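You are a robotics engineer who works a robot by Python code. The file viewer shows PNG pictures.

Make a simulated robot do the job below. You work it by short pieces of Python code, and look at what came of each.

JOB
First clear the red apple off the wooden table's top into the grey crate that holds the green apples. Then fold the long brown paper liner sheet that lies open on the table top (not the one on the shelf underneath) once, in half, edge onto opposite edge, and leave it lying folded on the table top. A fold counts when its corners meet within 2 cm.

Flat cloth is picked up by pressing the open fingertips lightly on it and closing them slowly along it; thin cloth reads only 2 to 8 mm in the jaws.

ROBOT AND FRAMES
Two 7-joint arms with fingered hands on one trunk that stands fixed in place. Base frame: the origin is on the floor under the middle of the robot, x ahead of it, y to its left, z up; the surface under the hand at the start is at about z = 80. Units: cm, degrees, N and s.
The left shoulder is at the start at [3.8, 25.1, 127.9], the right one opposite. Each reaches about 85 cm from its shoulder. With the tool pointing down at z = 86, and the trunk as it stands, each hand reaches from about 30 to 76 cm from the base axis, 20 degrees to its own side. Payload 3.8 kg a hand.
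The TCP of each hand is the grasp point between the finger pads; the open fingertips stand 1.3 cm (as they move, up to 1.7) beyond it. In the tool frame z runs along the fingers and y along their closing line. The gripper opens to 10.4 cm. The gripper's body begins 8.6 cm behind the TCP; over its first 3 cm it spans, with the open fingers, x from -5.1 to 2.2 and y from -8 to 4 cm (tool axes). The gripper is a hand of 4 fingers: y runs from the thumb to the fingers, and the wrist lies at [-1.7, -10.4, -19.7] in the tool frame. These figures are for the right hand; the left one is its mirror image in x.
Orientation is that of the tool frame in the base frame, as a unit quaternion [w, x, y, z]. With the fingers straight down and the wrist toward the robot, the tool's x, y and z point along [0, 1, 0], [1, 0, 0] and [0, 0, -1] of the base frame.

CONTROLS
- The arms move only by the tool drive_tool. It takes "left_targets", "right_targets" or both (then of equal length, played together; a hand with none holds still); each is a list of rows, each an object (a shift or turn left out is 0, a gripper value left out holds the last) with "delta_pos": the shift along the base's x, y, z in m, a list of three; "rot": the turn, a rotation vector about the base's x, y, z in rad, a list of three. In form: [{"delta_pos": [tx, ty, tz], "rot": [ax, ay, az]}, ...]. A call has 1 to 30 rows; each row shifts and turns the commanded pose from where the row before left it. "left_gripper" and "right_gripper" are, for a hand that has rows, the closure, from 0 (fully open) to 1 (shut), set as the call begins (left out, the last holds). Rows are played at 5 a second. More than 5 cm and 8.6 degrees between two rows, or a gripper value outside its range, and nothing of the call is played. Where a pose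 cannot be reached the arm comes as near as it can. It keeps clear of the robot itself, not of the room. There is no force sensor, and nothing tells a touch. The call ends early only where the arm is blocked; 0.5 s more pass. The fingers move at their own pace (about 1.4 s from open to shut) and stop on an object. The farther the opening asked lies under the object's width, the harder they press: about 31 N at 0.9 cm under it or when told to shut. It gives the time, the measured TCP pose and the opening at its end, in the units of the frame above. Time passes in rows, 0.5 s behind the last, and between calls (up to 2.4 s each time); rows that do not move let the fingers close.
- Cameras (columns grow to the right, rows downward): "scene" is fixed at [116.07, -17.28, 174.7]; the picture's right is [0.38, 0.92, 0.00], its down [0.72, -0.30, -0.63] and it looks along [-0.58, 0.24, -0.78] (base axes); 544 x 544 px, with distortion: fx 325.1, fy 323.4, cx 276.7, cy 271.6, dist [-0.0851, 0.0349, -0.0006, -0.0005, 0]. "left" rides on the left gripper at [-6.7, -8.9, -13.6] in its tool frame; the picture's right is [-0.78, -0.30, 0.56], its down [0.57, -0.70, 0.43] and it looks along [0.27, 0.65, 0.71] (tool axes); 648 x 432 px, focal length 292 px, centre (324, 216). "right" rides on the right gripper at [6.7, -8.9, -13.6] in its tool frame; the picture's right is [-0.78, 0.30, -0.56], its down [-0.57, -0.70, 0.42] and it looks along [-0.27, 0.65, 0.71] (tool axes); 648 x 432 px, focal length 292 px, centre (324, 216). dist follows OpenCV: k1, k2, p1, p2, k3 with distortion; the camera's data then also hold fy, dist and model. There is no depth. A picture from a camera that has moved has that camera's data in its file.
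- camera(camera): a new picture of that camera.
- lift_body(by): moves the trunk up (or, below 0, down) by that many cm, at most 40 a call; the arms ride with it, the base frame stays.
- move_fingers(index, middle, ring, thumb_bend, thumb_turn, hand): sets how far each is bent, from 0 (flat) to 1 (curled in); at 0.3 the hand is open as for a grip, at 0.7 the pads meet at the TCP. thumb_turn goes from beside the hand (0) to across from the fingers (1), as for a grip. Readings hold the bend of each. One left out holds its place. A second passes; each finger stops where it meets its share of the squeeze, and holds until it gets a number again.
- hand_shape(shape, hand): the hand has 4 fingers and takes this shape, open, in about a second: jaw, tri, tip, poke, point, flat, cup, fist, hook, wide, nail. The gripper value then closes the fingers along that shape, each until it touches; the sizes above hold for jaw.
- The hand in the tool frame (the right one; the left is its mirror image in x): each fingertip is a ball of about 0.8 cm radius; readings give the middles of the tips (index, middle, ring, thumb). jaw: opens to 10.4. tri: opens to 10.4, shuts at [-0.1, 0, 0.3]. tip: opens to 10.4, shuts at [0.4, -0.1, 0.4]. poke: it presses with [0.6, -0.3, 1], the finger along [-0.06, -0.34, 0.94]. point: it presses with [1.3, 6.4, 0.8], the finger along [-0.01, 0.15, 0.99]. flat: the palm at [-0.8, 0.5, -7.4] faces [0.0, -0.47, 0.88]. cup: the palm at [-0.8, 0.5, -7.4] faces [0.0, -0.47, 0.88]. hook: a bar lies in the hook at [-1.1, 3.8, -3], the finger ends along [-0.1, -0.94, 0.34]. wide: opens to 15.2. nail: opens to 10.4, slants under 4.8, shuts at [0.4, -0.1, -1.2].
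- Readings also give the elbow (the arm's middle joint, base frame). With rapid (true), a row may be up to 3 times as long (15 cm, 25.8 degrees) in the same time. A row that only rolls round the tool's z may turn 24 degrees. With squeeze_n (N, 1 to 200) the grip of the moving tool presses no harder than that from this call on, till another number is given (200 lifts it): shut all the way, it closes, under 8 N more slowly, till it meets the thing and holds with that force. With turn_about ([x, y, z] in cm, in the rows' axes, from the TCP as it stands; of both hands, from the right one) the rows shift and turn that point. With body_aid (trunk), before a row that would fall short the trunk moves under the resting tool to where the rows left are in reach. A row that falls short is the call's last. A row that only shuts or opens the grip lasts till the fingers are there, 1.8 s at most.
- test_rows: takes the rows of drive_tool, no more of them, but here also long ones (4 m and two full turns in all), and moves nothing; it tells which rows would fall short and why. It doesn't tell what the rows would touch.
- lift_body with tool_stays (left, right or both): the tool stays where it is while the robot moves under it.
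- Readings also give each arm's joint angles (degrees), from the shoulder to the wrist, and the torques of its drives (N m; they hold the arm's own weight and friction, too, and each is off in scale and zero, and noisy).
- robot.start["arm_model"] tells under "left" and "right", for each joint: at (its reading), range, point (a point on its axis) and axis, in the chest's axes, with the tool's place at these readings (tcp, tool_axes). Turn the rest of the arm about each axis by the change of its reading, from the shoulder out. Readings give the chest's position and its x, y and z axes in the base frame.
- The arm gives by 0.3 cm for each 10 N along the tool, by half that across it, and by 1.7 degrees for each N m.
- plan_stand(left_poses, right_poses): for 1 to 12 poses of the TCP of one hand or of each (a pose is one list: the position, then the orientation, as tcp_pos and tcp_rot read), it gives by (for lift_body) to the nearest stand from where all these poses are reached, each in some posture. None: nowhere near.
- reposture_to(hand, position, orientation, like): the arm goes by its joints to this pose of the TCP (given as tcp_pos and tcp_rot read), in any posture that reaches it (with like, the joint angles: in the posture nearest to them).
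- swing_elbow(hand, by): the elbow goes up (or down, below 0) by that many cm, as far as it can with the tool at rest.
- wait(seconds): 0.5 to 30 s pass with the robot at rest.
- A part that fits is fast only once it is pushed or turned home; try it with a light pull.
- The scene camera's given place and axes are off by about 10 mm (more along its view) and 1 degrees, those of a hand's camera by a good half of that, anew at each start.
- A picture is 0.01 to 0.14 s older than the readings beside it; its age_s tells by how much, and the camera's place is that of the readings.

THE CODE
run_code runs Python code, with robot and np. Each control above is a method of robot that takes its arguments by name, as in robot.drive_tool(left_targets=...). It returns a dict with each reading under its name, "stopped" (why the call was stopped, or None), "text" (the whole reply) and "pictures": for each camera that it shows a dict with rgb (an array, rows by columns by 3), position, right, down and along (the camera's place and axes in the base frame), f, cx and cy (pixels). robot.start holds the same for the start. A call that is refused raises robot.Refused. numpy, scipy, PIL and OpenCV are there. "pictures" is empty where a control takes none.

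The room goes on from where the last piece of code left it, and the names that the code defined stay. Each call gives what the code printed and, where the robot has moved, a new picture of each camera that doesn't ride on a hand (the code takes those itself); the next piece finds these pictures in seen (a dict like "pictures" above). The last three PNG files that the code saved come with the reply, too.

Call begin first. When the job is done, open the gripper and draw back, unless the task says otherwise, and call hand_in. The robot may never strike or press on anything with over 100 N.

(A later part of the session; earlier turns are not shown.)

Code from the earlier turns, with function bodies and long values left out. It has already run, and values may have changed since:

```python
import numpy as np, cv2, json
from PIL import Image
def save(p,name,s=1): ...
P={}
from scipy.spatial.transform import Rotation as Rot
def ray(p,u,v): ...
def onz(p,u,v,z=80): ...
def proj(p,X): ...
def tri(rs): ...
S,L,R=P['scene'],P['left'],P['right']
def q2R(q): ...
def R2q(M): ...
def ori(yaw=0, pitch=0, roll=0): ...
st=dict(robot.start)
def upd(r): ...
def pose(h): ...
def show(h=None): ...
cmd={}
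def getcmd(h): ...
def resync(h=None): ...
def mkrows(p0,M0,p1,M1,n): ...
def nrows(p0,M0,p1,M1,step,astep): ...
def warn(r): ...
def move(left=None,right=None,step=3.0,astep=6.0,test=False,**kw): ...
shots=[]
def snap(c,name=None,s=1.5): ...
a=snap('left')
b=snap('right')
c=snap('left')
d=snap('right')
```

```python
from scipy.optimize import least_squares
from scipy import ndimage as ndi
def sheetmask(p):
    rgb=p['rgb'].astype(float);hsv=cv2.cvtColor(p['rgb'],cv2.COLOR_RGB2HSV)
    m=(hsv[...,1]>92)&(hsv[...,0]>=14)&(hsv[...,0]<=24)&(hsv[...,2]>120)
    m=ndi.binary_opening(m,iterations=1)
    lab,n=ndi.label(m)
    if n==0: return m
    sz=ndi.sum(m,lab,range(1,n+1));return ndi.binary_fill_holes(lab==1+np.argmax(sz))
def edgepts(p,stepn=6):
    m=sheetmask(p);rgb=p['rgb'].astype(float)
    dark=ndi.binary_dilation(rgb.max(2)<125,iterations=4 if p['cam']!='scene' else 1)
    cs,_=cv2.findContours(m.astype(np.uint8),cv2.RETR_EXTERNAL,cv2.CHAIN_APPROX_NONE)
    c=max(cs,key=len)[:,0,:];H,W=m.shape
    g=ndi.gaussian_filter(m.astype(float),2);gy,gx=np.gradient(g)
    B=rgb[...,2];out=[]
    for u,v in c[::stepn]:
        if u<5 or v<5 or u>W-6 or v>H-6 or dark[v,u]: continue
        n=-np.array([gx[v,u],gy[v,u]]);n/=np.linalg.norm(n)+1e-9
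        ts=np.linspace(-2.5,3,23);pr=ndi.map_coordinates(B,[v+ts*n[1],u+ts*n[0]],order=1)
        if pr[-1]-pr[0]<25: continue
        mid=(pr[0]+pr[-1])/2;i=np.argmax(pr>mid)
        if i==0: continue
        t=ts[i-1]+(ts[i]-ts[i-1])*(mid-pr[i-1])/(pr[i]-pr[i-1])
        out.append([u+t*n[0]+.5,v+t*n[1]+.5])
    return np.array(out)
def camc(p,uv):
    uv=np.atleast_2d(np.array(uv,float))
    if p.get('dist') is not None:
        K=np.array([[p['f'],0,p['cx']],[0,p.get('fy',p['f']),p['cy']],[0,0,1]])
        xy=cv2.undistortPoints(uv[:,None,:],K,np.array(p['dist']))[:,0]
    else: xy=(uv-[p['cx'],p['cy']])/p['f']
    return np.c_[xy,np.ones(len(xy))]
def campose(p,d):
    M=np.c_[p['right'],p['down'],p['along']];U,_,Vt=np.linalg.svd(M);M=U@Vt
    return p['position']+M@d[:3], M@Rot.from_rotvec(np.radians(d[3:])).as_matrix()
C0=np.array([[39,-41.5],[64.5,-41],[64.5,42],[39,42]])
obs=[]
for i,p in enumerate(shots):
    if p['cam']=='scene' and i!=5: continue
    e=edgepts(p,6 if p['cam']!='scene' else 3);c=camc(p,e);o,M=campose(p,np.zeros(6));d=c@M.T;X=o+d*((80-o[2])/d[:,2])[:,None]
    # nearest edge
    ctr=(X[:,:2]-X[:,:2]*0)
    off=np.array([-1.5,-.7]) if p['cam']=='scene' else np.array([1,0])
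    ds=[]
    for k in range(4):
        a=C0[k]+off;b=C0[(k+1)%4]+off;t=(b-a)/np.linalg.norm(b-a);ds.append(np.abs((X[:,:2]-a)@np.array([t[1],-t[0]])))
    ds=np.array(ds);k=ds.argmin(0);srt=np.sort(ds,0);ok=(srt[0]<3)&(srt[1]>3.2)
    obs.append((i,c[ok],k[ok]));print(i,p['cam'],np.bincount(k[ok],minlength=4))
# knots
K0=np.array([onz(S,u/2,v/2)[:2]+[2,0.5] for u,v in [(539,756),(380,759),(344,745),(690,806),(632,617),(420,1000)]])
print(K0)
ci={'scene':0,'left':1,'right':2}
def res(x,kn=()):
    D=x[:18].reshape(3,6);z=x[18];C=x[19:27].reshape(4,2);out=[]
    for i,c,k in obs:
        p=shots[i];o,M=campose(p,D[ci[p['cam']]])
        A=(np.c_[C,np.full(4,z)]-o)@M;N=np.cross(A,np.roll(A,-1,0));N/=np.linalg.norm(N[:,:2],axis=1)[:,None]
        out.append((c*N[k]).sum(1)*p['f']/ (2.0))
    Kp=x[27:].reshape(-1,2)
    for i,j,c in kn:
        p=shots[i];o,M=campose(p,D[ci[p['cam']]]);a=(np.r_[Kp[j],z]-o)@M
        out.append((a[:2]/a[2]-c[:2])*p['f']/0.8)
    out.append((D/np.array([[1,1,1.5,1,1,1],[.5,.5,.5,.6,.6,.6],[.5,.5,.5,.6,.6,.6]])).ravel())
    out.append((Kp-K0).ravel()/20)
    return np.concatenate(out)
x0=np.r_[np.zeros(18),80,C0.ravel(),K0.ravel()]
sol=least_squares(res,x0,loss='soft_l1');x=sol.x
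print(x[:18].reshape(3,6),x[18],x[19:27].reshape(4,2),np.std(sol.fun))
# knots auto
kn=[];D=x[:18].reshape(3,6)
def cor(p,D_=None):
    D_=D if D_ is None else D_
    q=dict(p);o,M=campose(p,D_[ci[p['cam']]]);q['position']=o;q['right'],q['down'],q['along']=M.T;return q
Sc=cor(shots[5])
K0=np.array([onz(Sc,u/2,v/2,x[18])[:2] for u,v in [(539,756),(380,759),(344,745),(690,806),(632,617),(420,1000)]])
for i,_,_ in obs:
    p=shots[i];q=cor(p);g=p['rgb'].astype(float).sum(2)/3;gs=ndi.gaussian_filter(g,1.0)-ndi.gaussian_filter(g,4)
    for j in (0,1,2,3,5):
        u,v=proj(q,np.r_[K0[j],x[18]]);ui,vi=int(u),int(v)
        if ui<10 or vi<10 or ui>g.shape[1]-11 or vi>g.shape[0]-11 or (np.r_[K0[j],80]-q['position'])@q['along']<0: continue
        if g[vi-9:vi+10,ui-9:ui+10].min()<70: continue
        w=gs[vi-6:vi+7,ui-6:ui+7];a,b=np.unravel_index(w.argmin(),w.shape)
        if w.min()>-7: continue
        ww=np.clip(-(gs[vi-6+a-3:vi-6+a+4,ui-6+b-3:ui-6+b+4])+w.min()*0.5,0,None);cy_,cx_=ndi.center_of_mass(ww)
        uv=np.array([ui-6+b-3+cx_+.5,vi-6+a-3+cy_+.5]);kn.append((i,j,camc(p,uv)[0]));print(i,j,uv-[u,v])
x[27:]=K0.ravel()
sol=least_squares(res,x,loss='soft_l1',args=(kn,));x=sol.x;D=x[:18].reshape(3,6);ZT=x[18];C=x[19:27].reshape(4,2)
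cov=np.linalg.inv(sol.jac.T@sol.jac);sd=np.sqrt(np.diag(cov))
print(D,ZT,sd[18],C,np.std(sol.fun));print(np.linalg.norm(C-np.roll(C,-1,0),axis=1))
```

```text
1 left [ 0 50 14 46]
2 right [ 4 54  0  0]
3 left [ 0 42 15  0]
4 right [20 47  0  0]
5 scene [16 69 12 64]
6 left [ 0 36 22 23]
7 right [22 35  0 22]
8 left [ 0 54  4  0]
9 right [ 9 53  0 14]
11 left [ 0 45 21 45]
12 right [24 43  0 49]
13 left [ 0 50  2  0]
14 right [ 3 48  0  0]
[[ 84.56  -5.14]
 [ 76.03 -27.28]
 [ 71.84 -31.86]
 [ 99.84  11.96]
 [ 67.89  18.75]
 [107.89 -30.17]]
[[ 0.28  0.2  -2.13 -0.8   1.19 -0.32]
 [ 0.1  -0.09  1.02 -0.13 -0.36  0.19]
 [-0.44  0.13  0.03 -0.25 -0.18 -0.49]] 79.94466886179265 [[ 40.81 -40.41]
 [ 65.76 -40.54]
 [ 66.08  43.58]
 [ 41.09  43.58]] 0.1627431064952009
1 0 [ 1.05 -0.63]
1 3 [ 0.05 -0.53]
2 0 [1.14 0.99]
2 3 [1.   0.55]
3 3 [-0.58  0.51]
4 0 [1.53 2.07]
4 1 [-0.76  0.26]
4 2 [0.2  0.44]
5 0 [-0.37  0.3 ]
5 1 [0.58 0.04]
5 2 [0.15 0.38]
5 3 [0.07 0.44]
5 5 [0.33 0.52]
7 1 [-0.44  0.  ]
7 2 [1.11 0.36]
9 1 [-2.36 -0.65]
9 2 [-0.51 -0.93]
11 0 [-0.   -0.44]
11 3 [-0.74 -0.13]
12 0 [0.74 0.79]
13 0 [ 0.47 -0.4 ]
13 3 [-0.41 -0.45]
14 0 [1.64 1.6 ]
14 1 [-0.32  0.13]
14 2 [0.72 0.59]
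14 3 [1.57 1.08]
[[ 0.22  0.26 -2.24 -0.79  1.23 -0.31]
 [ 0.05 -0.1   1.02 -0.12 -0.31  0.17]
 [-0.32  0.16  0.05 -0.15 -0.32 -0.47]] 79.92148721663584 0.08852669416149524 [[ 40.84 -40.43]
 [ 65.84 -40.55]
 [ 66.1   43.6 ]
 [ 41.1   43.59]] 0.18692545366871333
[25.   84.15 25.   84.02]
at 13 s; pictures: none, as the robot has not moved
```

```python
def applefit(p):
    hsv=cv2.cvtColor(p['rgb'],cv2.COLOR_RGB2HSV);m=((hsv[...,0]<8)|(hsv[...,0]>170))&(hsv[...,1]>110)&(hsv[...,2]>35)
    q=cor(p);u,v=proj(q,[82,16,84]);lab,n=ndi.label(ndi.binary_closing(m,iterations=2))
    ids=lab[int(v)-4:int(v)+5,int(u)-4:int(u)+5];m=ndi.binary_fill_holes(lab==np.bincount(ids[ids>0]).argmax())
    cs,_=cv2.findContours(m.astype(np.uint8),cv2.RETR_EXTERNAL,cv2.CHAIN_APPROX_NONE);c=cv2.convexHull(max(cs,key=len))[:,0]+.5
    d=np.array([ray(q,*a)[1] for a in c]);w=np.linalg.lstsq(d,np.ones(len(d)),rcond=None)[0];ca=1/np.linalg.norm(w)
    return (q['position'],w*ca),np.sqrt(1-ca**2)
af=[applefit(shots[i]) for i in (1,2,3,5,11,13)]
A,e=tri([a[0] for a in af]);print(A,e,[round(np.linalg.norm(A-a[0][0])*a[1],2) for a in af])
Sc=cor(shots[5]);L6=cor(shots[6]);L8=cor(shots[8])
print('rim far right',tri([ray(Sc,851/2,619/2),ray(L6,321,61),ray(L8,249,490-432)]))
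for z in (88,89,90):
  print(z,[onz(Sc,u/2,v/2,z)[:2] for u,v in [(742,477),(845,445),(966,569),(851,619)]])
L11=cor(shots[11]);L13=cor(shots[13])
print('green',tri([ray(Sc,820/2,538/2),ray(L6,301,162),ray(L11,209,379)]),onz(Sc,862/2,526/2,84))
print('table corner',onz(Sc,799/2,428/2,ZT),onz(L6,225,394,ZT),onz(L6,647,327,ZT))
def crop(p,box,s,name):
    im=Image.fromarray(p['rgb']).crop(box);im=im.resize((im.width*s,im.height*s),Image.BICUBIC);im.save(name)
crop(shots[5],(350,200,510,340),6,'c.png');crop(shots[6],(200,30,420,290),4,'d.png')
```

```text
[82.52 16.64 83.12] [0.1, 0.02, 0.13, 0.01, 0.03, 0.04] [np.float64(3.96), np.float64(4.06), np.float64(4.03), np.float64(4.01), np.float64(4.01), np.float64(3.98)]
rim far right (array([87.29, 50.13, 88.51]), [0.65, 0.19, 0.79])
88 [array([53.47, 50.82]), array([53.69, 75.88]), array([87.41, 75.88]), array([87.48, 49.76])]
89 [array([54.2 , 50.05]), array([54.42, 74.82]), array([87.75, 74.82]), array([87.82, 49.  ])]
90 [array([54.92, 49.27]), array([55.14, 73.76]), array([88.1 , 73.76]), array([88.16, 48.24])]
green (array([70.01, 58.03, 85.03]), [0.02, 0.05, 0.06]) [70.22 68.45 84.  ]
table corner [39.4  78.04 79.92] [39.34 77.82 79.92] [39.15 30.25 79.92]
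at 13 s; pictures: c.png, d.png
```

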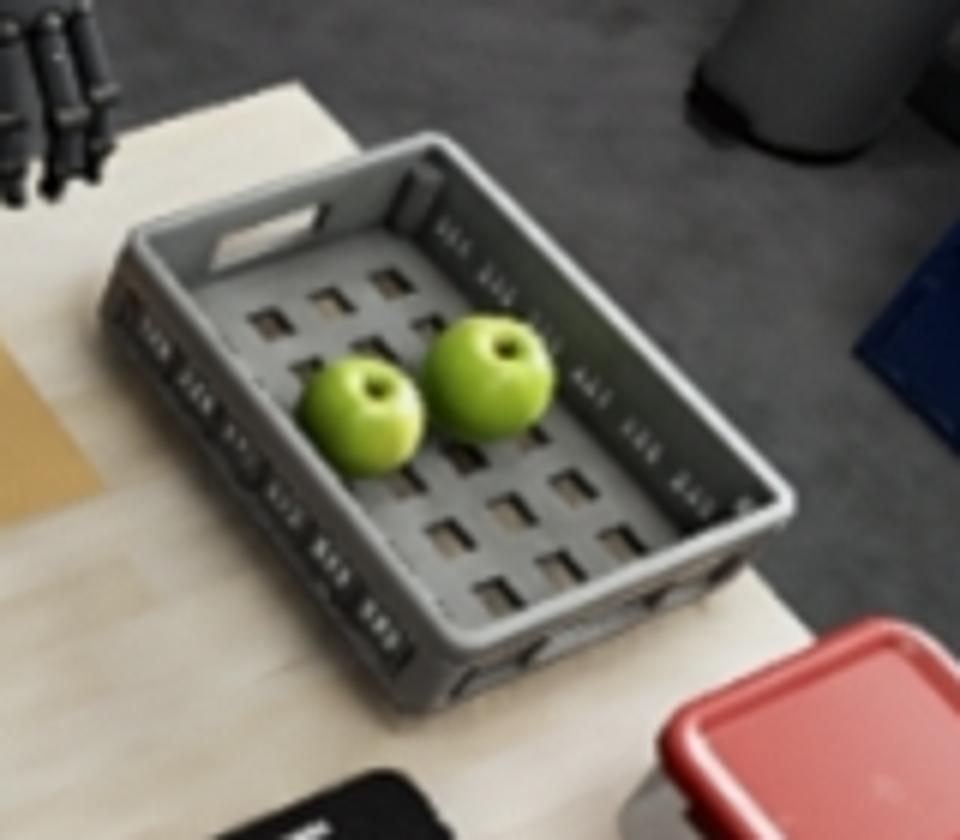

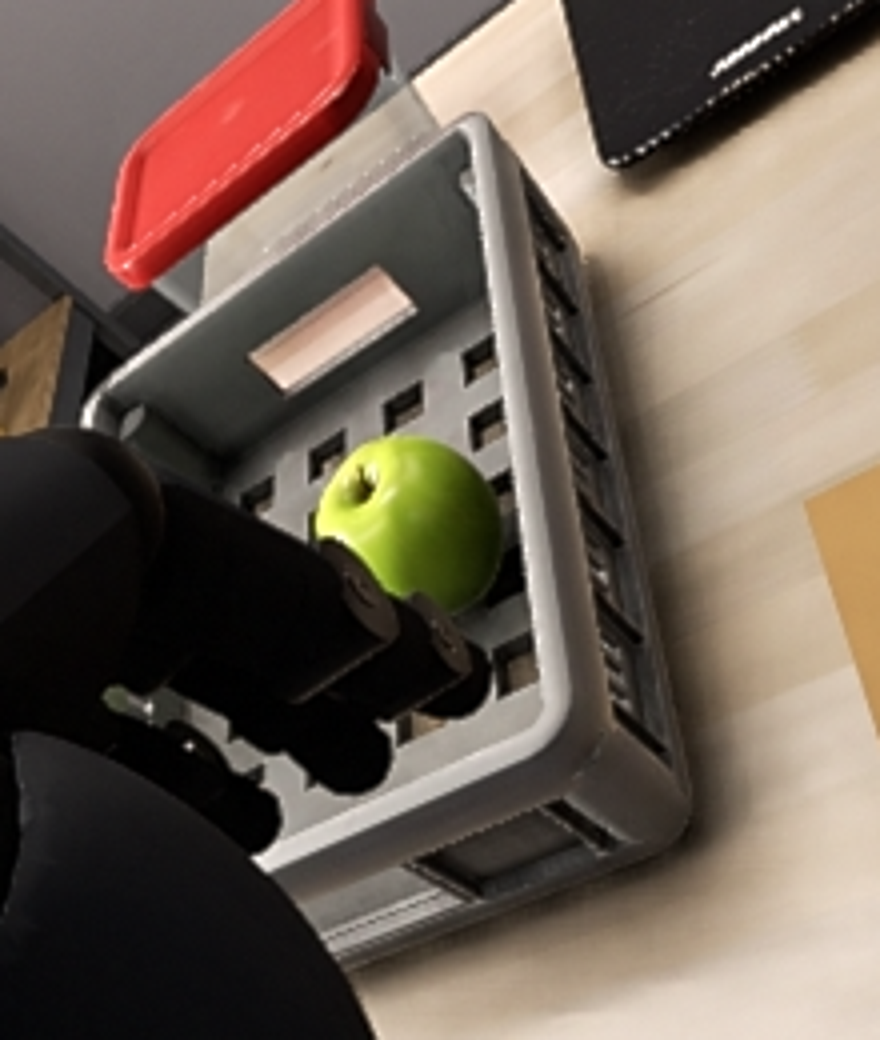

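```python
r=upd(robot.lift_body(by=-12,tool_stays='both'));warn(r);show();print(st['trunk travel left (down, up)'])
for pitch in (0,10,20,30):
  print('---',pitch)
  move(left=([82.5,16.6,83.8],ori(-8,pitch)),test=True,step=100,astep=400)
```

```text
left [54.98, 29.94, 100.19] [0.1, 0.76, 0.637, 0.085] gap 10.35 elb [22.74, 44.08, 94.64] q [38.3, 37.1, -4.4, 123.9, 39.7, -91.9, 17.0]
right [54.98, -30.1, 100.04] [0.086, 0.636, 0.76, 0.099] gap 10.36 elb [21.39, -48.11, 97.35] q [39.9, 46.7, -11.4, 123.6, 44.3, -84.7, 24.3]
t 15.8 chest [5.13, -0.08, 115.27] [0.9916, 0.0, -0.1295]
[-30.1, 45.5]
--- 0
left hand would fall short: row 1 (row 1: the arm is stretched; short by 4.3 cm and 2.0 degrees; the last pose is in reach with the trunk moved by -10.0 cm; with body_aid the robot looks for a place from which the rows are in reach)
left fingertips at the last pose, as now bent (base frame): [[88.2, 14.6, 83.4], [88.6, 16.9, 83.3], [88.9, 19.3, 83.7], [76.5, 17.4, 83.6]]
--- 10
left hand would fall short: row 1 (row 1: the arm is stretched; short by 1.7 cm and 0.0 degrees; the last pose is in reach with the trunk moved by -15.0 cm; with body_aid the robot looks for a place from which the rows are in reach)
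left fingertips at the last pose, as now bent (base frame): [[88.1, 14.6, 84.4], [88.6, 16.9, 84.3], [88.8, 19.3, 84.7], [76.7, 17.4, 82.5]]
--- 20
every row is in reach
left fingertips at the last pose, as now bent (base frame): [[87.9, 14.7, 85.4], [88.4, 16.9, 85.4], [88.5, 19.3, 85.7], [76.9, 17.4, 81.5]]
--- 30
every row is in reach
left fingertips at the last pose, as now bent (base frame): [[87.5, 14.7, 86.4], [88.0, 17.0, 86.3], [88.1, 19.4, 86.7], [77.4, 17.3, 80.6]]
at 16 s; pictures: scene
```

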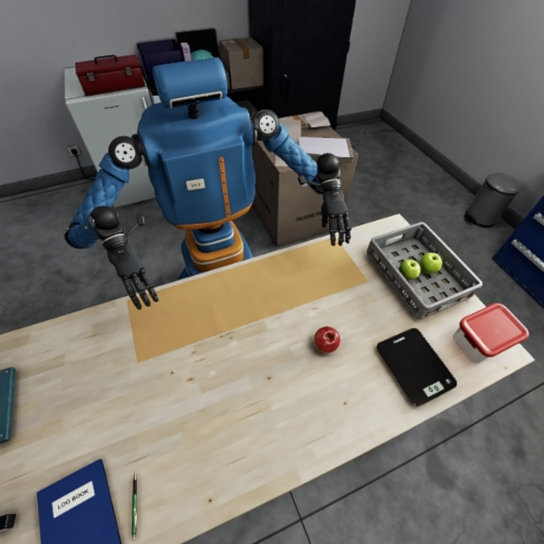

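```python
move(left=([60,28,100],ori(-8,15)),right=([52,-35,98],ori(0,15)))
r=upd(robot.lift_body(by=-6,tool_stays='both'));warn(r);show()
def testpath(h,wps):
    p0,M0=pose(h);rows=[]
    for p,M in wps:
        p=np.array(p,float);rows+=mkrows(p0,M0,p,M,1);p0,M0=p,M
    r=robot.test_rows(**{h+'_targets':rows});print(r['text']);return r
for pitch in (12,):
  for yaw in (50,65,80):
    print(pitch,yaw)
    testpath('left',[([80.5,16.9,93],ori(-8,pitch)),([82.5,16.6,83.5],ori(-8,pitch)),([80,17,98],ori(-8,pitch)),([66,45,98],ori(30,pitch)),([61,61,98],ori(yaw,pitch)),([61,61,85],ori(yaw,pitch))])
```

```text
! left joints allow a turn about the tool's z of: [200.0, -50.0]
  ! right joints allow a turn about the tool's z of: [40.0, -220.0]
left at [60.04 28.06 99.9 ] err [ 0.04  0.06 -0.1 ] ang 0.1 gap 10.35
right at [ 52.23 -34.89  97.98] err [ 0.23  0.11 -0.02] ang 0.2 gap 10.36
left [59.93, 27.97, 99.88] [0.098, 0.748, 0.651, 0.086] gap 10.35 elb [30.57, 41.81, 92.04] q [56.9, 32.7, -10.5, 117.3, 37.5, -99.7, 19.4]
right [51.95, -34.87, 98.0] [0.093, 0.7, 0.702, 0.093] gap 10.36 elb [20.34, -51.62, 94.25] q [39.8, 54.5, -0.7, 132.4, 48.3, -93.7, 33.6]
t 19.0 chest [7.19, -0.02, 109.08] [0.9829, 0.0001, -0.184]
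12 50
every row is in reach
left fingertips at the last pose, as now bent (base frame): [[65.7, 64.8, 85.9], [64.1, 66.3, 85.8], [62.2, 67.8, 86.2], [57.3, 56.6, 83.6]]
12 65
every row is in reach
left fingertips at the last pose, as now bent (base frame): [[64.6, 65.8, 85.9], [62.6, 66.9, 85.8], [60.4, 67.9, 86.2], [58.6, 55.8, 83.6]]
12 80
every row is in reach
left fingertips at the last pose, as now bent (base frame): [[63.3, 66.6, 85.9], [61.0, 67.1, 85.8], [58.6, 67.4, 86.2], [60.1, 55.3, 83.6]]
at 19 s; pictures: scene
```

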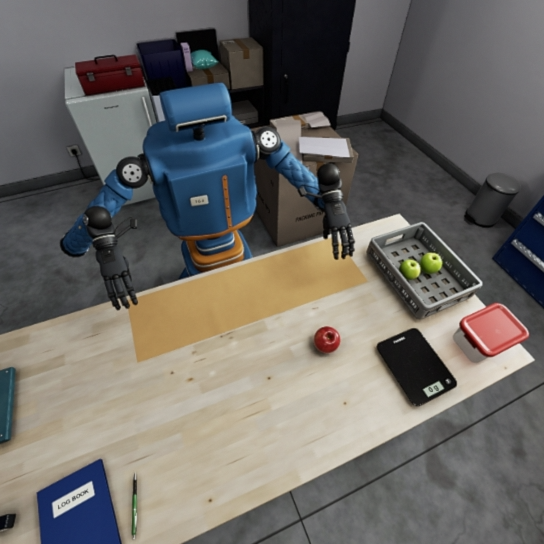

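```python
Mg=ori(-8,12);G=np.array([82.52,16.64,83.3])-Mg[:,0]*0.3
move(left=(G-Mg[:,2]*9,Mg))
p=snap('left','l.png');a=applefit(p);print(tri([x_[0] for x_ in af]+[a[0]]),np.linalg.norm(A-a[0][0])*a[1]);show('left')
```

```text
! left joints allow a turn about the tool's z of: [40.0, -60.0]
left at [80.65 16.68 92.06] err [ 0.02  0.08 -0.04] ang 0.2 gap 10.35
shot 16 left
(array([82.5 , 16.65, 83.13]), [0.12, 0.03, 0.12, 0.03, 0.03, 0.05, 0.1]) 4.127150882990124
left [80.65, 16.68, 92.06] [0.079, 0.75, 0.653, 0.07] gap 10.35 elb [39.4, 27.89, 98.84] q [77.6, 7.8, -27.6, 55.2, 22.1, -67.1, 11.2]
t 21.3 chest [7.28, -0.06, 109.1] [0.9828, 0.0003, -0.1849]
at 21 s; pictures: scene, l.png
```

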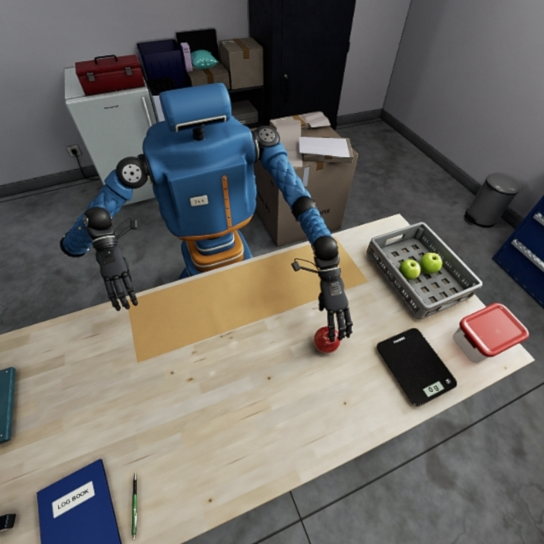

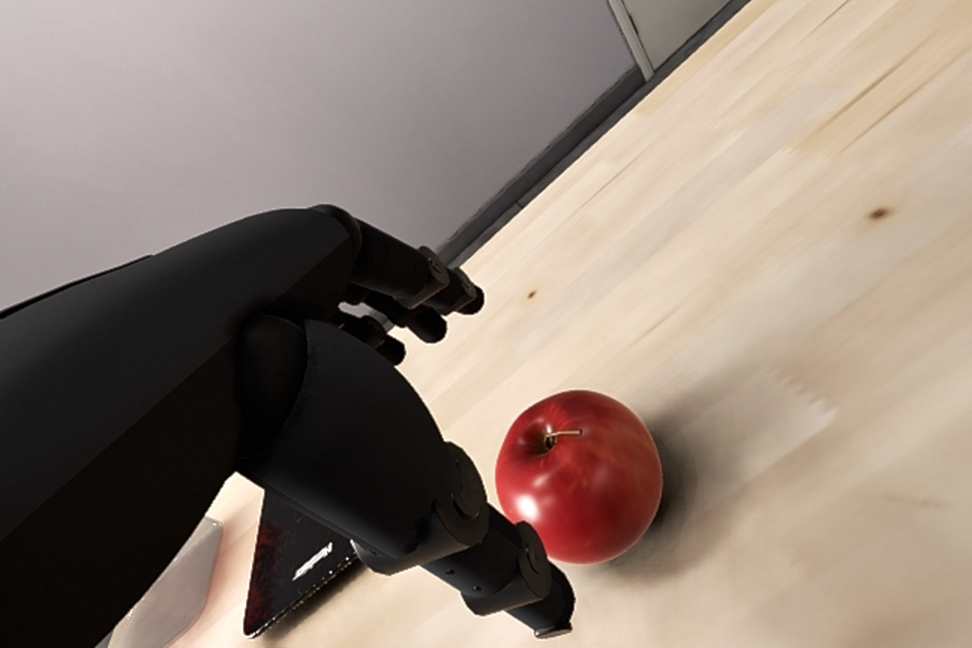

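```python
move(left=(G,Mg),step=1.5)
snap('left','l0.png',1)
def grip(h,val,n=4,**kw):
    r=upd(robot.drive_tool(**{h+'_targets':[{}]*n,h+'_gripper':val},**kw));warn(r)
    print(h,'gap',st[h+'_finger_gap'],'bend',st[h+'_bend'],'tips',st[h+'_fingertips'],'pos',st[h+'_tcp_pos']);return r
grip('left',1.0,n=6,squeeze_n=15)
snap('left','l.png',1);
```

```text
! left joints allow a turn about the tool's z of: [20.0, -40.0]
left at [82.49 16.29 83.22] err [ 0.01 -0.05 -0.08] ang 0.2 gap 10.35
shot 17 left
  ! left joints allow a turn about the tool's z of: [20.0, -40.0]
left gap 7.98 bend [0.43, 0.42, 0.46, 0.37, 0.99] tips [[-1.18, 4.33, 0.41], [1.1, 4.53, 0.36], [3.32, 3.9, -0.01], [0.06, -4.81, 0.44]] pos [82.5, 16.32, 83.2]
shot 18 left
at 26 s; pictures: scene, l0.png, l.png
```

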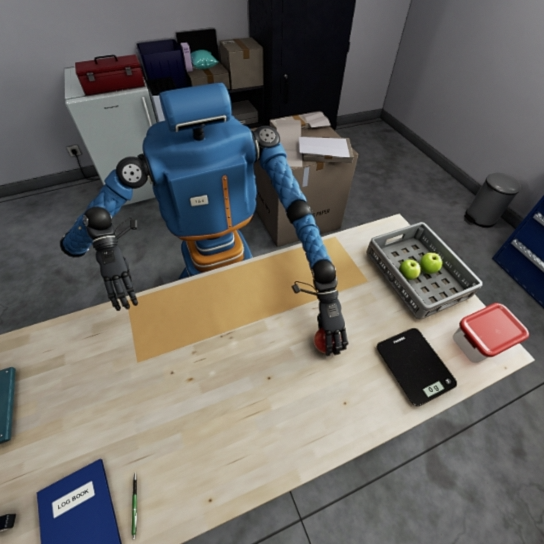

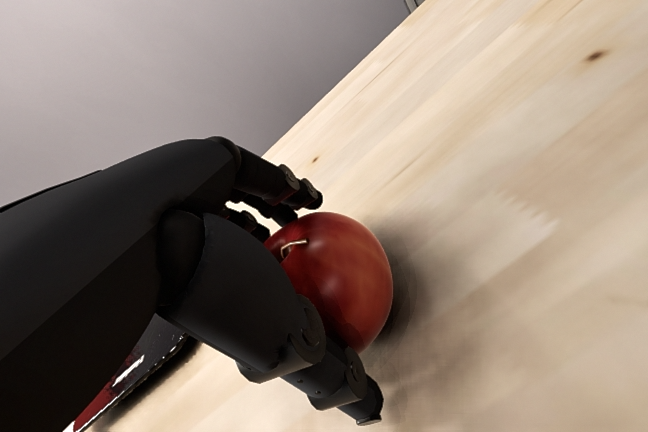

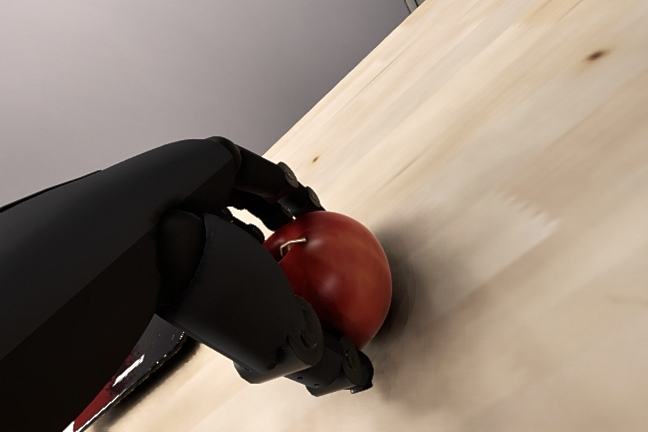

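```python
move(left=(G+[-0.3,0,3],Mg),step=1)
snap('left','l0.png',1)
move(left=([78,19,96],Mg),step=2)
snap('left','l.png',1);print(st['left_fingertips'])
```

```text
! left joints allow a turn about the tool's z of: [20.0, -50.0]
left at [82.19 16.48 86.42] err [0.01 0.14 0.12] ang 0.2 gap 7.93
shot 19 left
  ! left joints allow a turn about the tool's z of: [50.0, -80.0]
left at [77.77 18.76 96.03] err [-0.23 -0.24  0.03] ang 0.2 gap 3.69
shot 20 left
[[-0.9, 1.91, 0.45], [1.11, 2.55, 0.28], [3.18, 2.81, -0.02], [0.02, -2.88, 0.32]]
at 29 s; pictures: scene, l0.png, l.png
```

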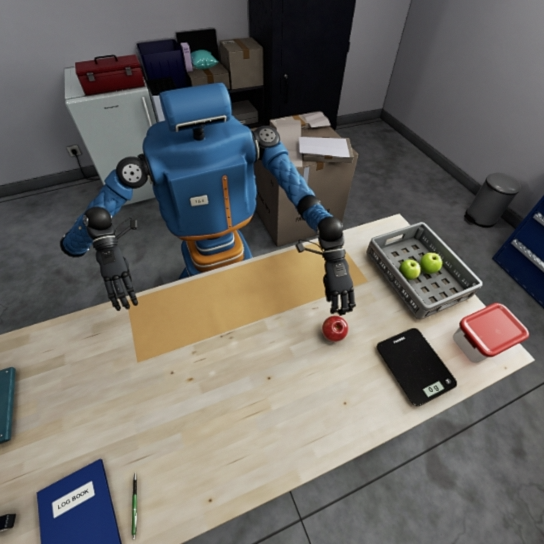

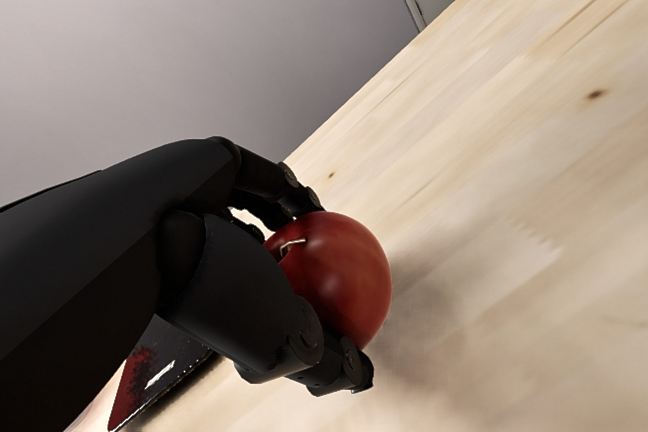

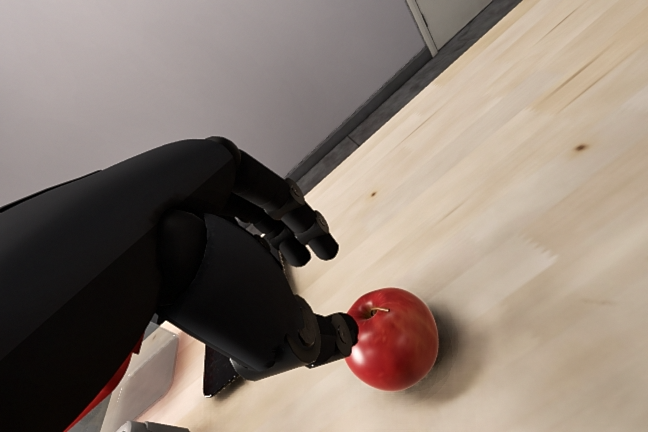

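```python
grip('left',0.0,n=5)
upd(robot.wait(seconds=1))
def applefit(p,guess):
    hsv=cv2.cvtColor(p['rgb'],cv2.COLOR_RGB2HSV);m=((hsv[...,0]<8)|(hsv[...,0]>170))&(hsv[...,1]>110)&(hsv[...,2]>35)
    q=cor(p);u,v=proj(q,guess);lab,n=ndi.label(ndi.binary_closing(m,iterations=2))
    ids=lab[int(v)-8:int(v)+9,int(u)-8:int(u)+9];m=ndi.binary_fill_holes(lab==np.bincount(ids[ids>0]).argmax())
    cs,_=cv2.findContours(m.astype(np.uint8),cv2.RETR_EXTERNAL,cv2.CHAIN_APPROX_NONE);c=cv2.convexHull(max(cs,key=len))[:,0]+.5
    d=np.array([ray(q,*a)[1] for a in c]);w=np.linalg.lstsq(d,np.ones(len(d)),rcond=None)[0];ca=1/np.linalg.norm(w)
    return (q['position'],w*ca),np.sqrt(1-ca**2)
p=snap('left','l.png');s=snap('scene');af2=[applefit(q,[81,20,83]) for q in (p,s)]
A,e=tri([a[0] for a in af2]);print(A,e,[round(np.linalg.norm(A-a[0][0])*a[1],2) for a in af2])
crop(s,(290,280,390,370),8,'c.png')
for pitch in (0,4,8):
    M=ori(-5,pitch);testpath('left',[(A+[0,0,9],M),([A[0],A[1],82],M)])
```

```text
! left joints allow a turn about the tool's z of: [50.0, -80.0]
left gap 10.22 bend [0.33, 0.3, 0.3, 0.3, 0.98] tips [[-1.25, 5.38, 0.35], [1.14, 5.9, 0.39], [3.44, 5.95, -0.01], [0.03, -6.04, 0.16]] pos [77.82, 18.8, 96.12]
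shot 21 left
shot 22 scene
[79.46 20.64 83.21] [0.07, 0.07] [np.float64(4.11), np.float64(4.02)]
every row is in reach
left fingertips at the last pose, as now bent (base frame): [[84.9, 19.0, 81.5], [85.6, 21.3, 81.5], [85.8, 23.7, 81.9], [73.7, 21.3, 81.8]]
every row is in reach
left fingertips at the last pose, as now bent (base frame): [[84.9, 19.0, 81.9], [85.6, 21.3, 81.9], [85.8, 23.7, 82.3], [73.7, 21.3, 81.4]]
every row is in reach
left fingertips at the last pose, as now bent (base frame): [[84.9, 19.0, 82.3], [85.6, 21.3, 82.3], [85.8, 23.7, 82.7], [73.7, 21.3, 80.9]]
at 33 s; pictures: scene, l.png, c.png
```

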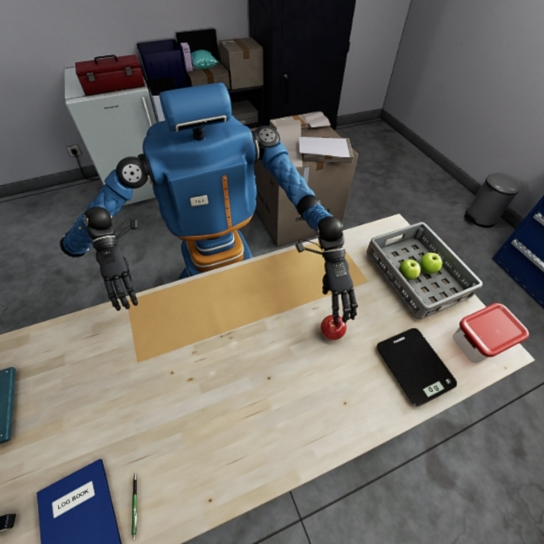

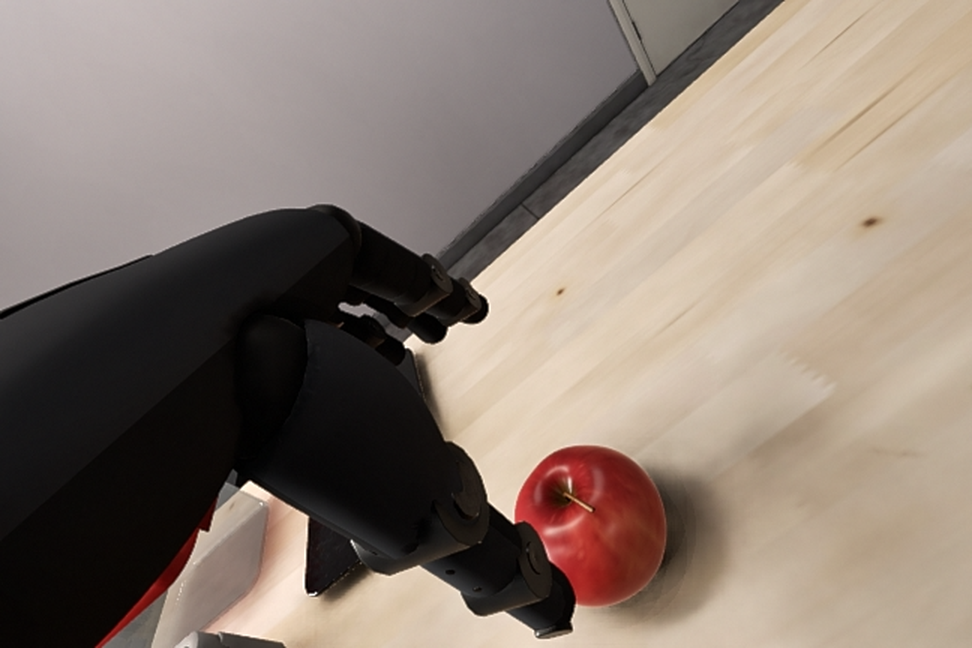

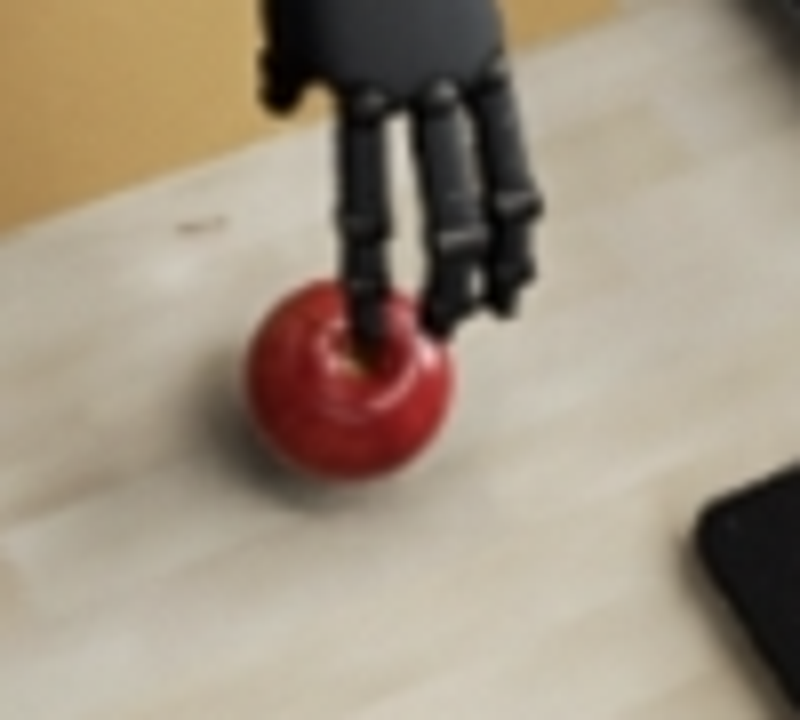

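```python
Mg=ori(-5,2);G=np.array([A[0],A[1],81.75])-Mg[:,0]*0.6
move(left=(G+[0,0,9],Mg))
move(left=(G,Mg),step=1.2)
snap('left','l0.png',1)
grip('left',1.0,n=6,squeeze_n=25)
snap('left','l1.png',1)
move(left=(G+[0,0,2],Mg),step=0.7)
for i in range(3):
    upd(robot.wait(seconds=1));print(st['left_finger_gap'],st['left_fingertips'])
snap('left','l2.png',1);
```

```text
! left joints allow a turn about the tool's z of: [30.0, -50.0]
left at [79.49 20.2  90.62] err [ 0.08  0.16 -0.13] ang 0.4 gap 10.22
  ! left joints allow a turn about the tool's z of: [20.0, -40.0]
left at [79.36 19.97 81.76] err [-0.05 -0.07  0.01] ang 0.3 gap 10.23
shot 23 left
  ! left joints allow a turn about the tool's z of: [20.0, -40.0]
left gap 9.17 bend [0.33, 0.45, 0.51, 0.34, 0.97] tips [[-1.15, 5.49, 0.46], [1.07, 4.02, 0.4], [3.16, 3.27, -0.03], [-0.02, -6.13, 0.04]] pos [79.39, 20.02, 81.75]
shot 24 left
  ! left joints allow a turn about the tool's z of: [20.0, -40.0]
left at [79.56 20.04 83.72] err [ 0.15 -0.   -0.03] ang 0.5 gap 8.18
8.24 [[-1.07, 4.23, 0.54], [0.99, 4.19, 0.42], [3.37, 3.67, 0.01], [0.05, -4.48, 0.52]]
8.16 [[-1.1, 4.07, 0.51], [1.12, 4.18, 0.49], [3.3, 3.91, 0.01], [0.05, -4.48, 0.52]]
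8.22 [[-1.09, 4.14, 0.63], [1.12, 4.18, 0.49], [3.29, 3.77, -0.06], [0.05, -4.48, 0.52]]
shot 25 left
at 42 s; pictures: scene, l0.png, l1.png, l2.png
```

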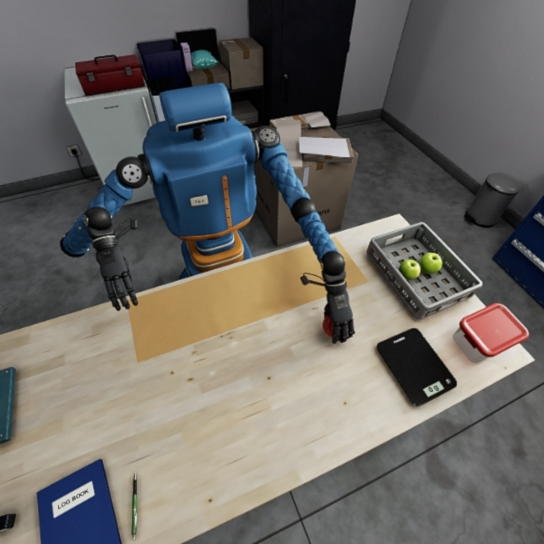

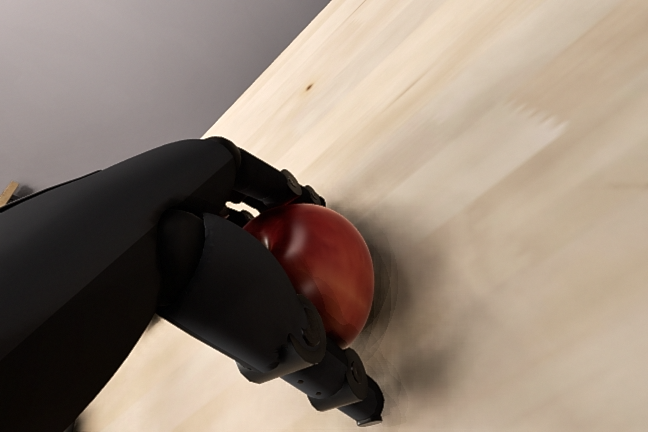

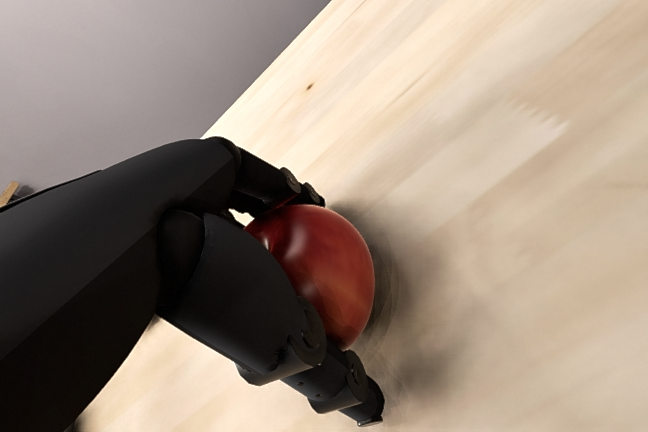

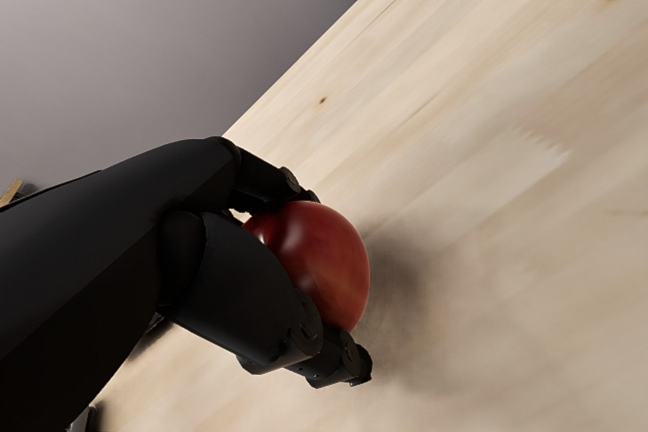

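```python
move(left=([75,26,85],ori(5,5)),step=1.2,astep=3);print(st['left_fingertips'])
snap('left','l0.png',1)
move(left=([69,36,86],ori(30,8)),step=1.2,astep=3);print(st['left_fingertips'])
snap('left','l1.png',1);show('left')
```

```text
! left joints allow a turn about the tool's z of: [60.0, -70.0]
left at [75.05 25.89 85.09] err [ 0.05 -0.11  0.09] ang 0.2 gap 8.21
[[-1.06, 4.11, 0.59], [1.11, 4.13, 0.53], [3.31, 3.9, 0.0], [0.05, -4.48, 0.52]]
shot 26 left
  ! left joints allow a turn about the tool's z of: [110.0, -90.0]
left at [68.99 36.04 85.84] err [-0.01  0.04 -0.16] ang 0.1 gap 8.21
[[-1.06, 4.11, 0.59], [1.11, 4.13, 0.53], [3.29, 3.73, 0.07], [-0.01, -4.54, 0.41]]
shot 27 left
left [68.99, 36.04, 85.84] [0.035, 0.498, 0.864, 0.061] gap 8.21 elb [31.25, 38.49, 89.74] q [54.8, 26.5, -19.6, 90.0, 6.5, -90.8, 40.7]
t 47.0 chest [7.29, -0.07, 108.93] [0.9826, 0.0, -0.1858]
at 47 s; pictures: scene, l0.png, l1.png
```

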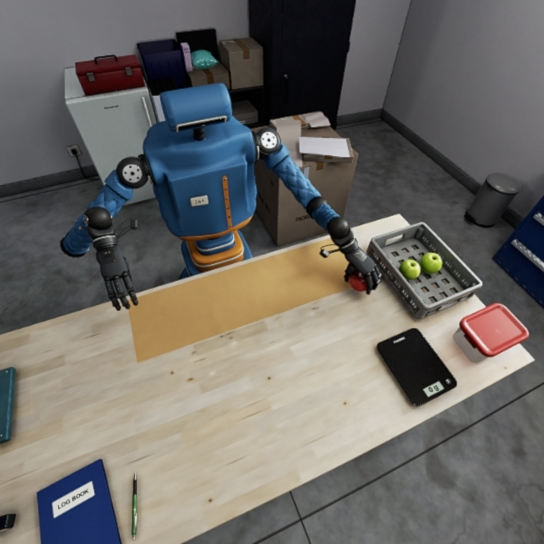

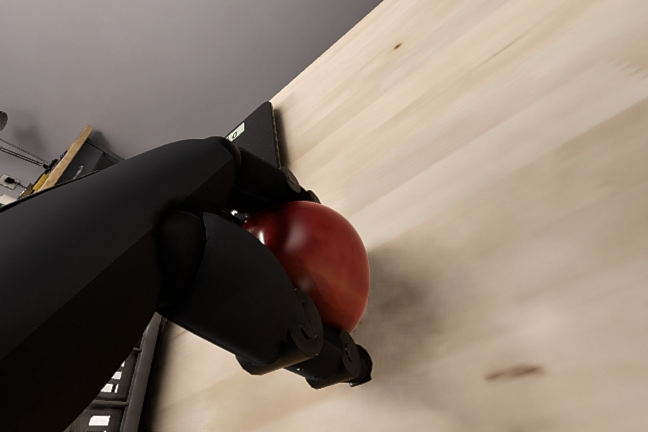

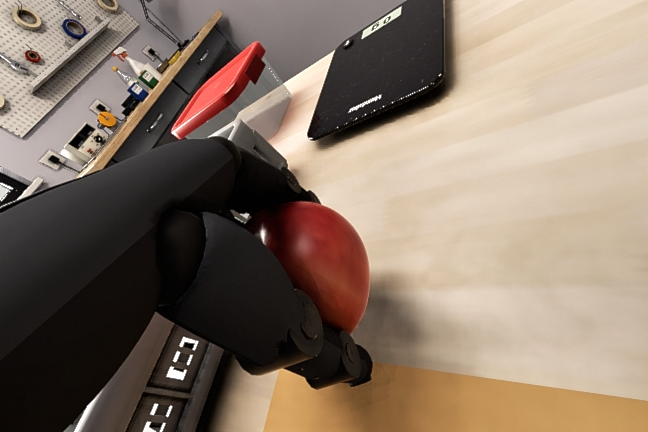

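```python
for (a,b) in [((500,596),(403,408)),((560,570),(328,455))]:
    print(tri([ray(Sc,350+a[0]/6,200+a[1]/6),ray(L6,200+b[0]/4,30+b[1]/4)]))
for a in [(195,290),(385,228),(690,545),(270,323),(392,282)]: print(onz(Sc,350+a[0]/6,200+a[1]/6,81.5))
for a in [(150,238),(428,145),(778,500),(470,628)]: print('inner rim',onz(Sc,350+a[0]/6,200+a[1]/6,88.5))
move(left=([66,39,94],ori(45,8)),step=1.5,astep=3);print(st['left_fingertips'])
Mp=ori(72,4)
move(left=([60.8,62,93.5],Mp),step=1.5,astep=3);print(st['left_fingertips'])
p=snap('left','l1.png',1.5);s=snap('scene');crop(s,(340,180,510,340),6,'c.png');show('left')
```

```text
(array([82.85, 60.45, 81.24]), [0.02, 0.02])
(array([82.79, 65.31, 81.27]), [0.1, 0.1])
[55.14 57.16 81.5 ]
[55.28 73.16 81.5 ]
[84.68 74.   81.5 ]
[59.52 60.17 81.5 ]
[59.62 70.33 81.5 ]
inner rim [54.93 51.53 88.5 ]
inner rim [54.67 74.25 88.5 ]
inner rim [86.72 74.59 88.5 ]
inner rim [86.52 51.48 88.5 ]
  ! left joints allow a turn about the tool's z of: [140.0, -90.0]
left at [66.02 38.96 94.12] err [ 0.02 -0.04  0.12] ang 0.2 gap 8.19
[[-1.06, 4.11, 0.59], [1.11, 4.13, 0.53], [3.29, 3.73, 0.07], [-0.01, -4.59, 0.47]]
  ! left joints allow a turn about the tool's z of: [110.0, -50.0]
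left at [60.72 61.97 93.64] err [-0.08 -0.03  0.14] ang 0.2 gap 8.19
[[-1.03, 4.09, 0.61], [1.11, 4.13, 0.53], [3.36, 3.82, 0.0], [-0.01, -4.59, 0.47]]
shot 28 left
shot 29 scene
left [60.72, 61.97, 93.64] [0.004, 0.156, 0.987, 0.036] gap 8.19 elb [30.15, 46.13, 96.68] q [64.5, 41.5, -7.1, 73.4, -0.5, -103.0, 48.1]
t 53.3 chest [7.29, -0.04, 109.12] [0.9828, -0.0001, -0.1849]
at 53 s; pictures: scene, l1.png, c.png
```

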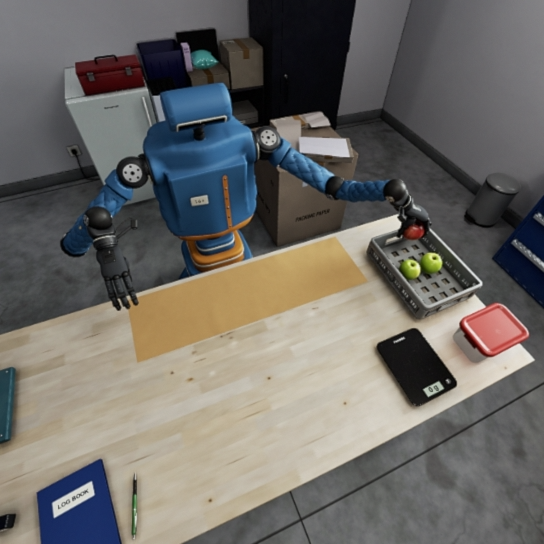

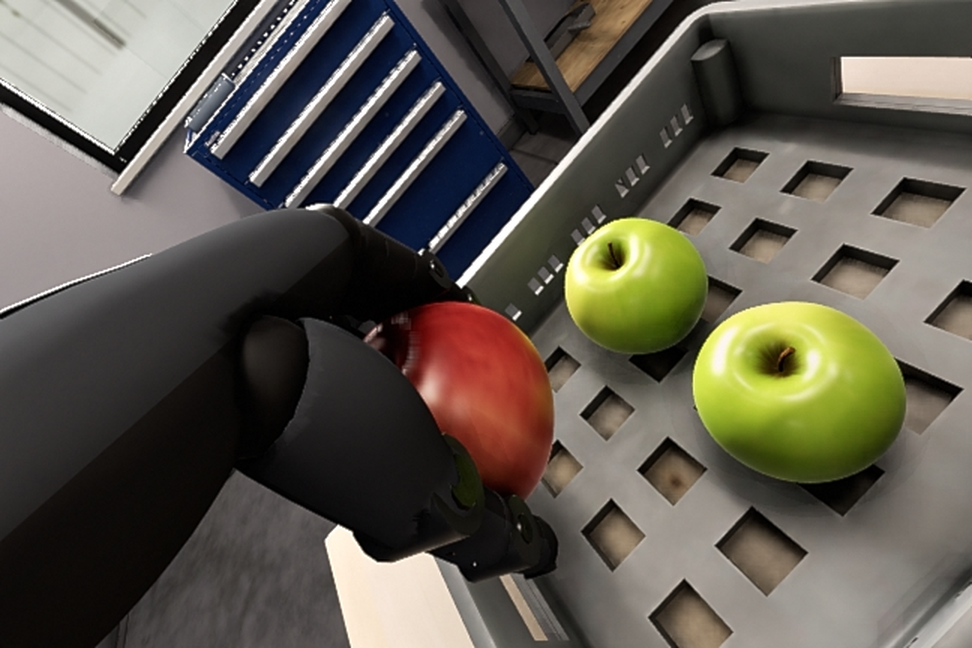

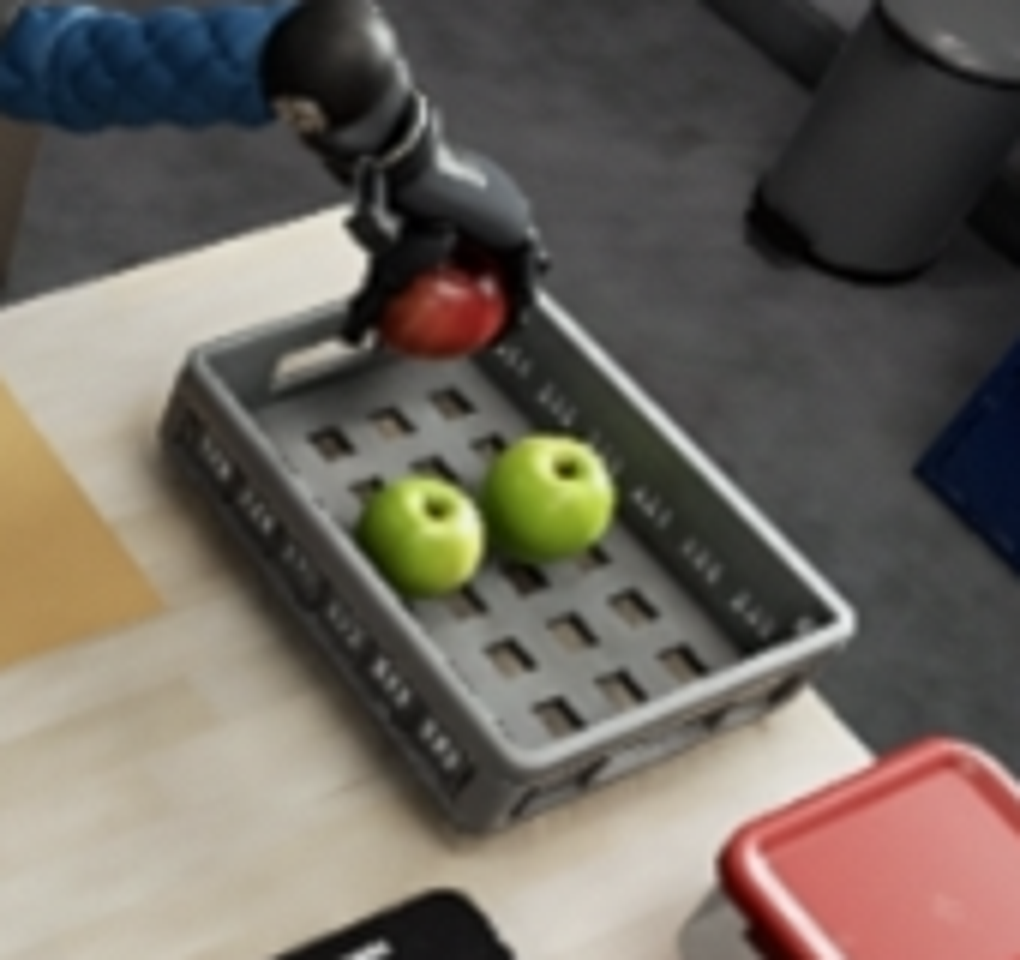

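```python
Mp=ori(72,2)
move(left=([61.7,62.5,88],Mp),step=1.2)
move(left=([61.7,62.5,83.15],Mp),step=0.8);print(st['left_fingertips'],st['left_joint torques'])
p=snap('left','l0.png',1)
if abs(st['left_tcp_pos'][2]-83.15)<0.5:
    grip('left',0.0,n=6)
    p=snap('left','l1.png',1)
    move(left=([61.7,62.5,95],Mp),step=1.2)
s=snap('scene');crop(s,(340,180,510,340),6,'c.png');show('left')
```

```text
! left joints allow a turn about the tool's z of: [100.0, -40.0]
left at [61.53 62.6  87.82] err [-0.17  0.1  -0.18] ang 0.3 gap 8.18
  ! left joints allow a turn about the tool's z of: [100.0, -40.0]
left at [61.79 62.43 83.31] err [ 0.09 -0.07  0.16] ang 0.3 gap 8.19
[[-0.99, 4.08, 0.62], [1.02, 4.11, 0.48], [3.23, 3.78, 0.13], [-0.01, -4.59, 0.47]] [16.26, 6.87, 2.99, 6.27, -0.85, 0.64, 0.08]
shot 30 left
  ! left joints allow a turn about the tool's z of: [100.0, -40.0]
left gap 9.77 bend [0.31, 0.3, 0.3, 0.17, 0.98] tips [[-1.21, 5.85, 0.25], [1.03, 6.03, 0.43], [3.58, 5.88, 0.05], [0.02, -5.99, 0.06]] pos [61.8, 62.39, 83.29]
shot 31 left
  ! left joints allow a turn about the tool's z of: [100.0, -40.0]
left at [61.76 62.43 94.81] err [ 0.06 -0.07 -0.19] ang 0.2 gap 9.77
shot 32 scene
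left [61.76, 62.43, 94.81] [0.004, 0.156, 0.988, 0.017] gap 9.77 elb [31.6, 45.85, 98.89] q [70.3, 40.8, -8.3, 66.6, -0.2, -101.9, 46.2]
t 61.6 chest [7.29, -0.07, 109.09] [0.9827, 0.0, -0.1851]
at 62 s; pictures: scene, l0.png, l1.png, c.png
```

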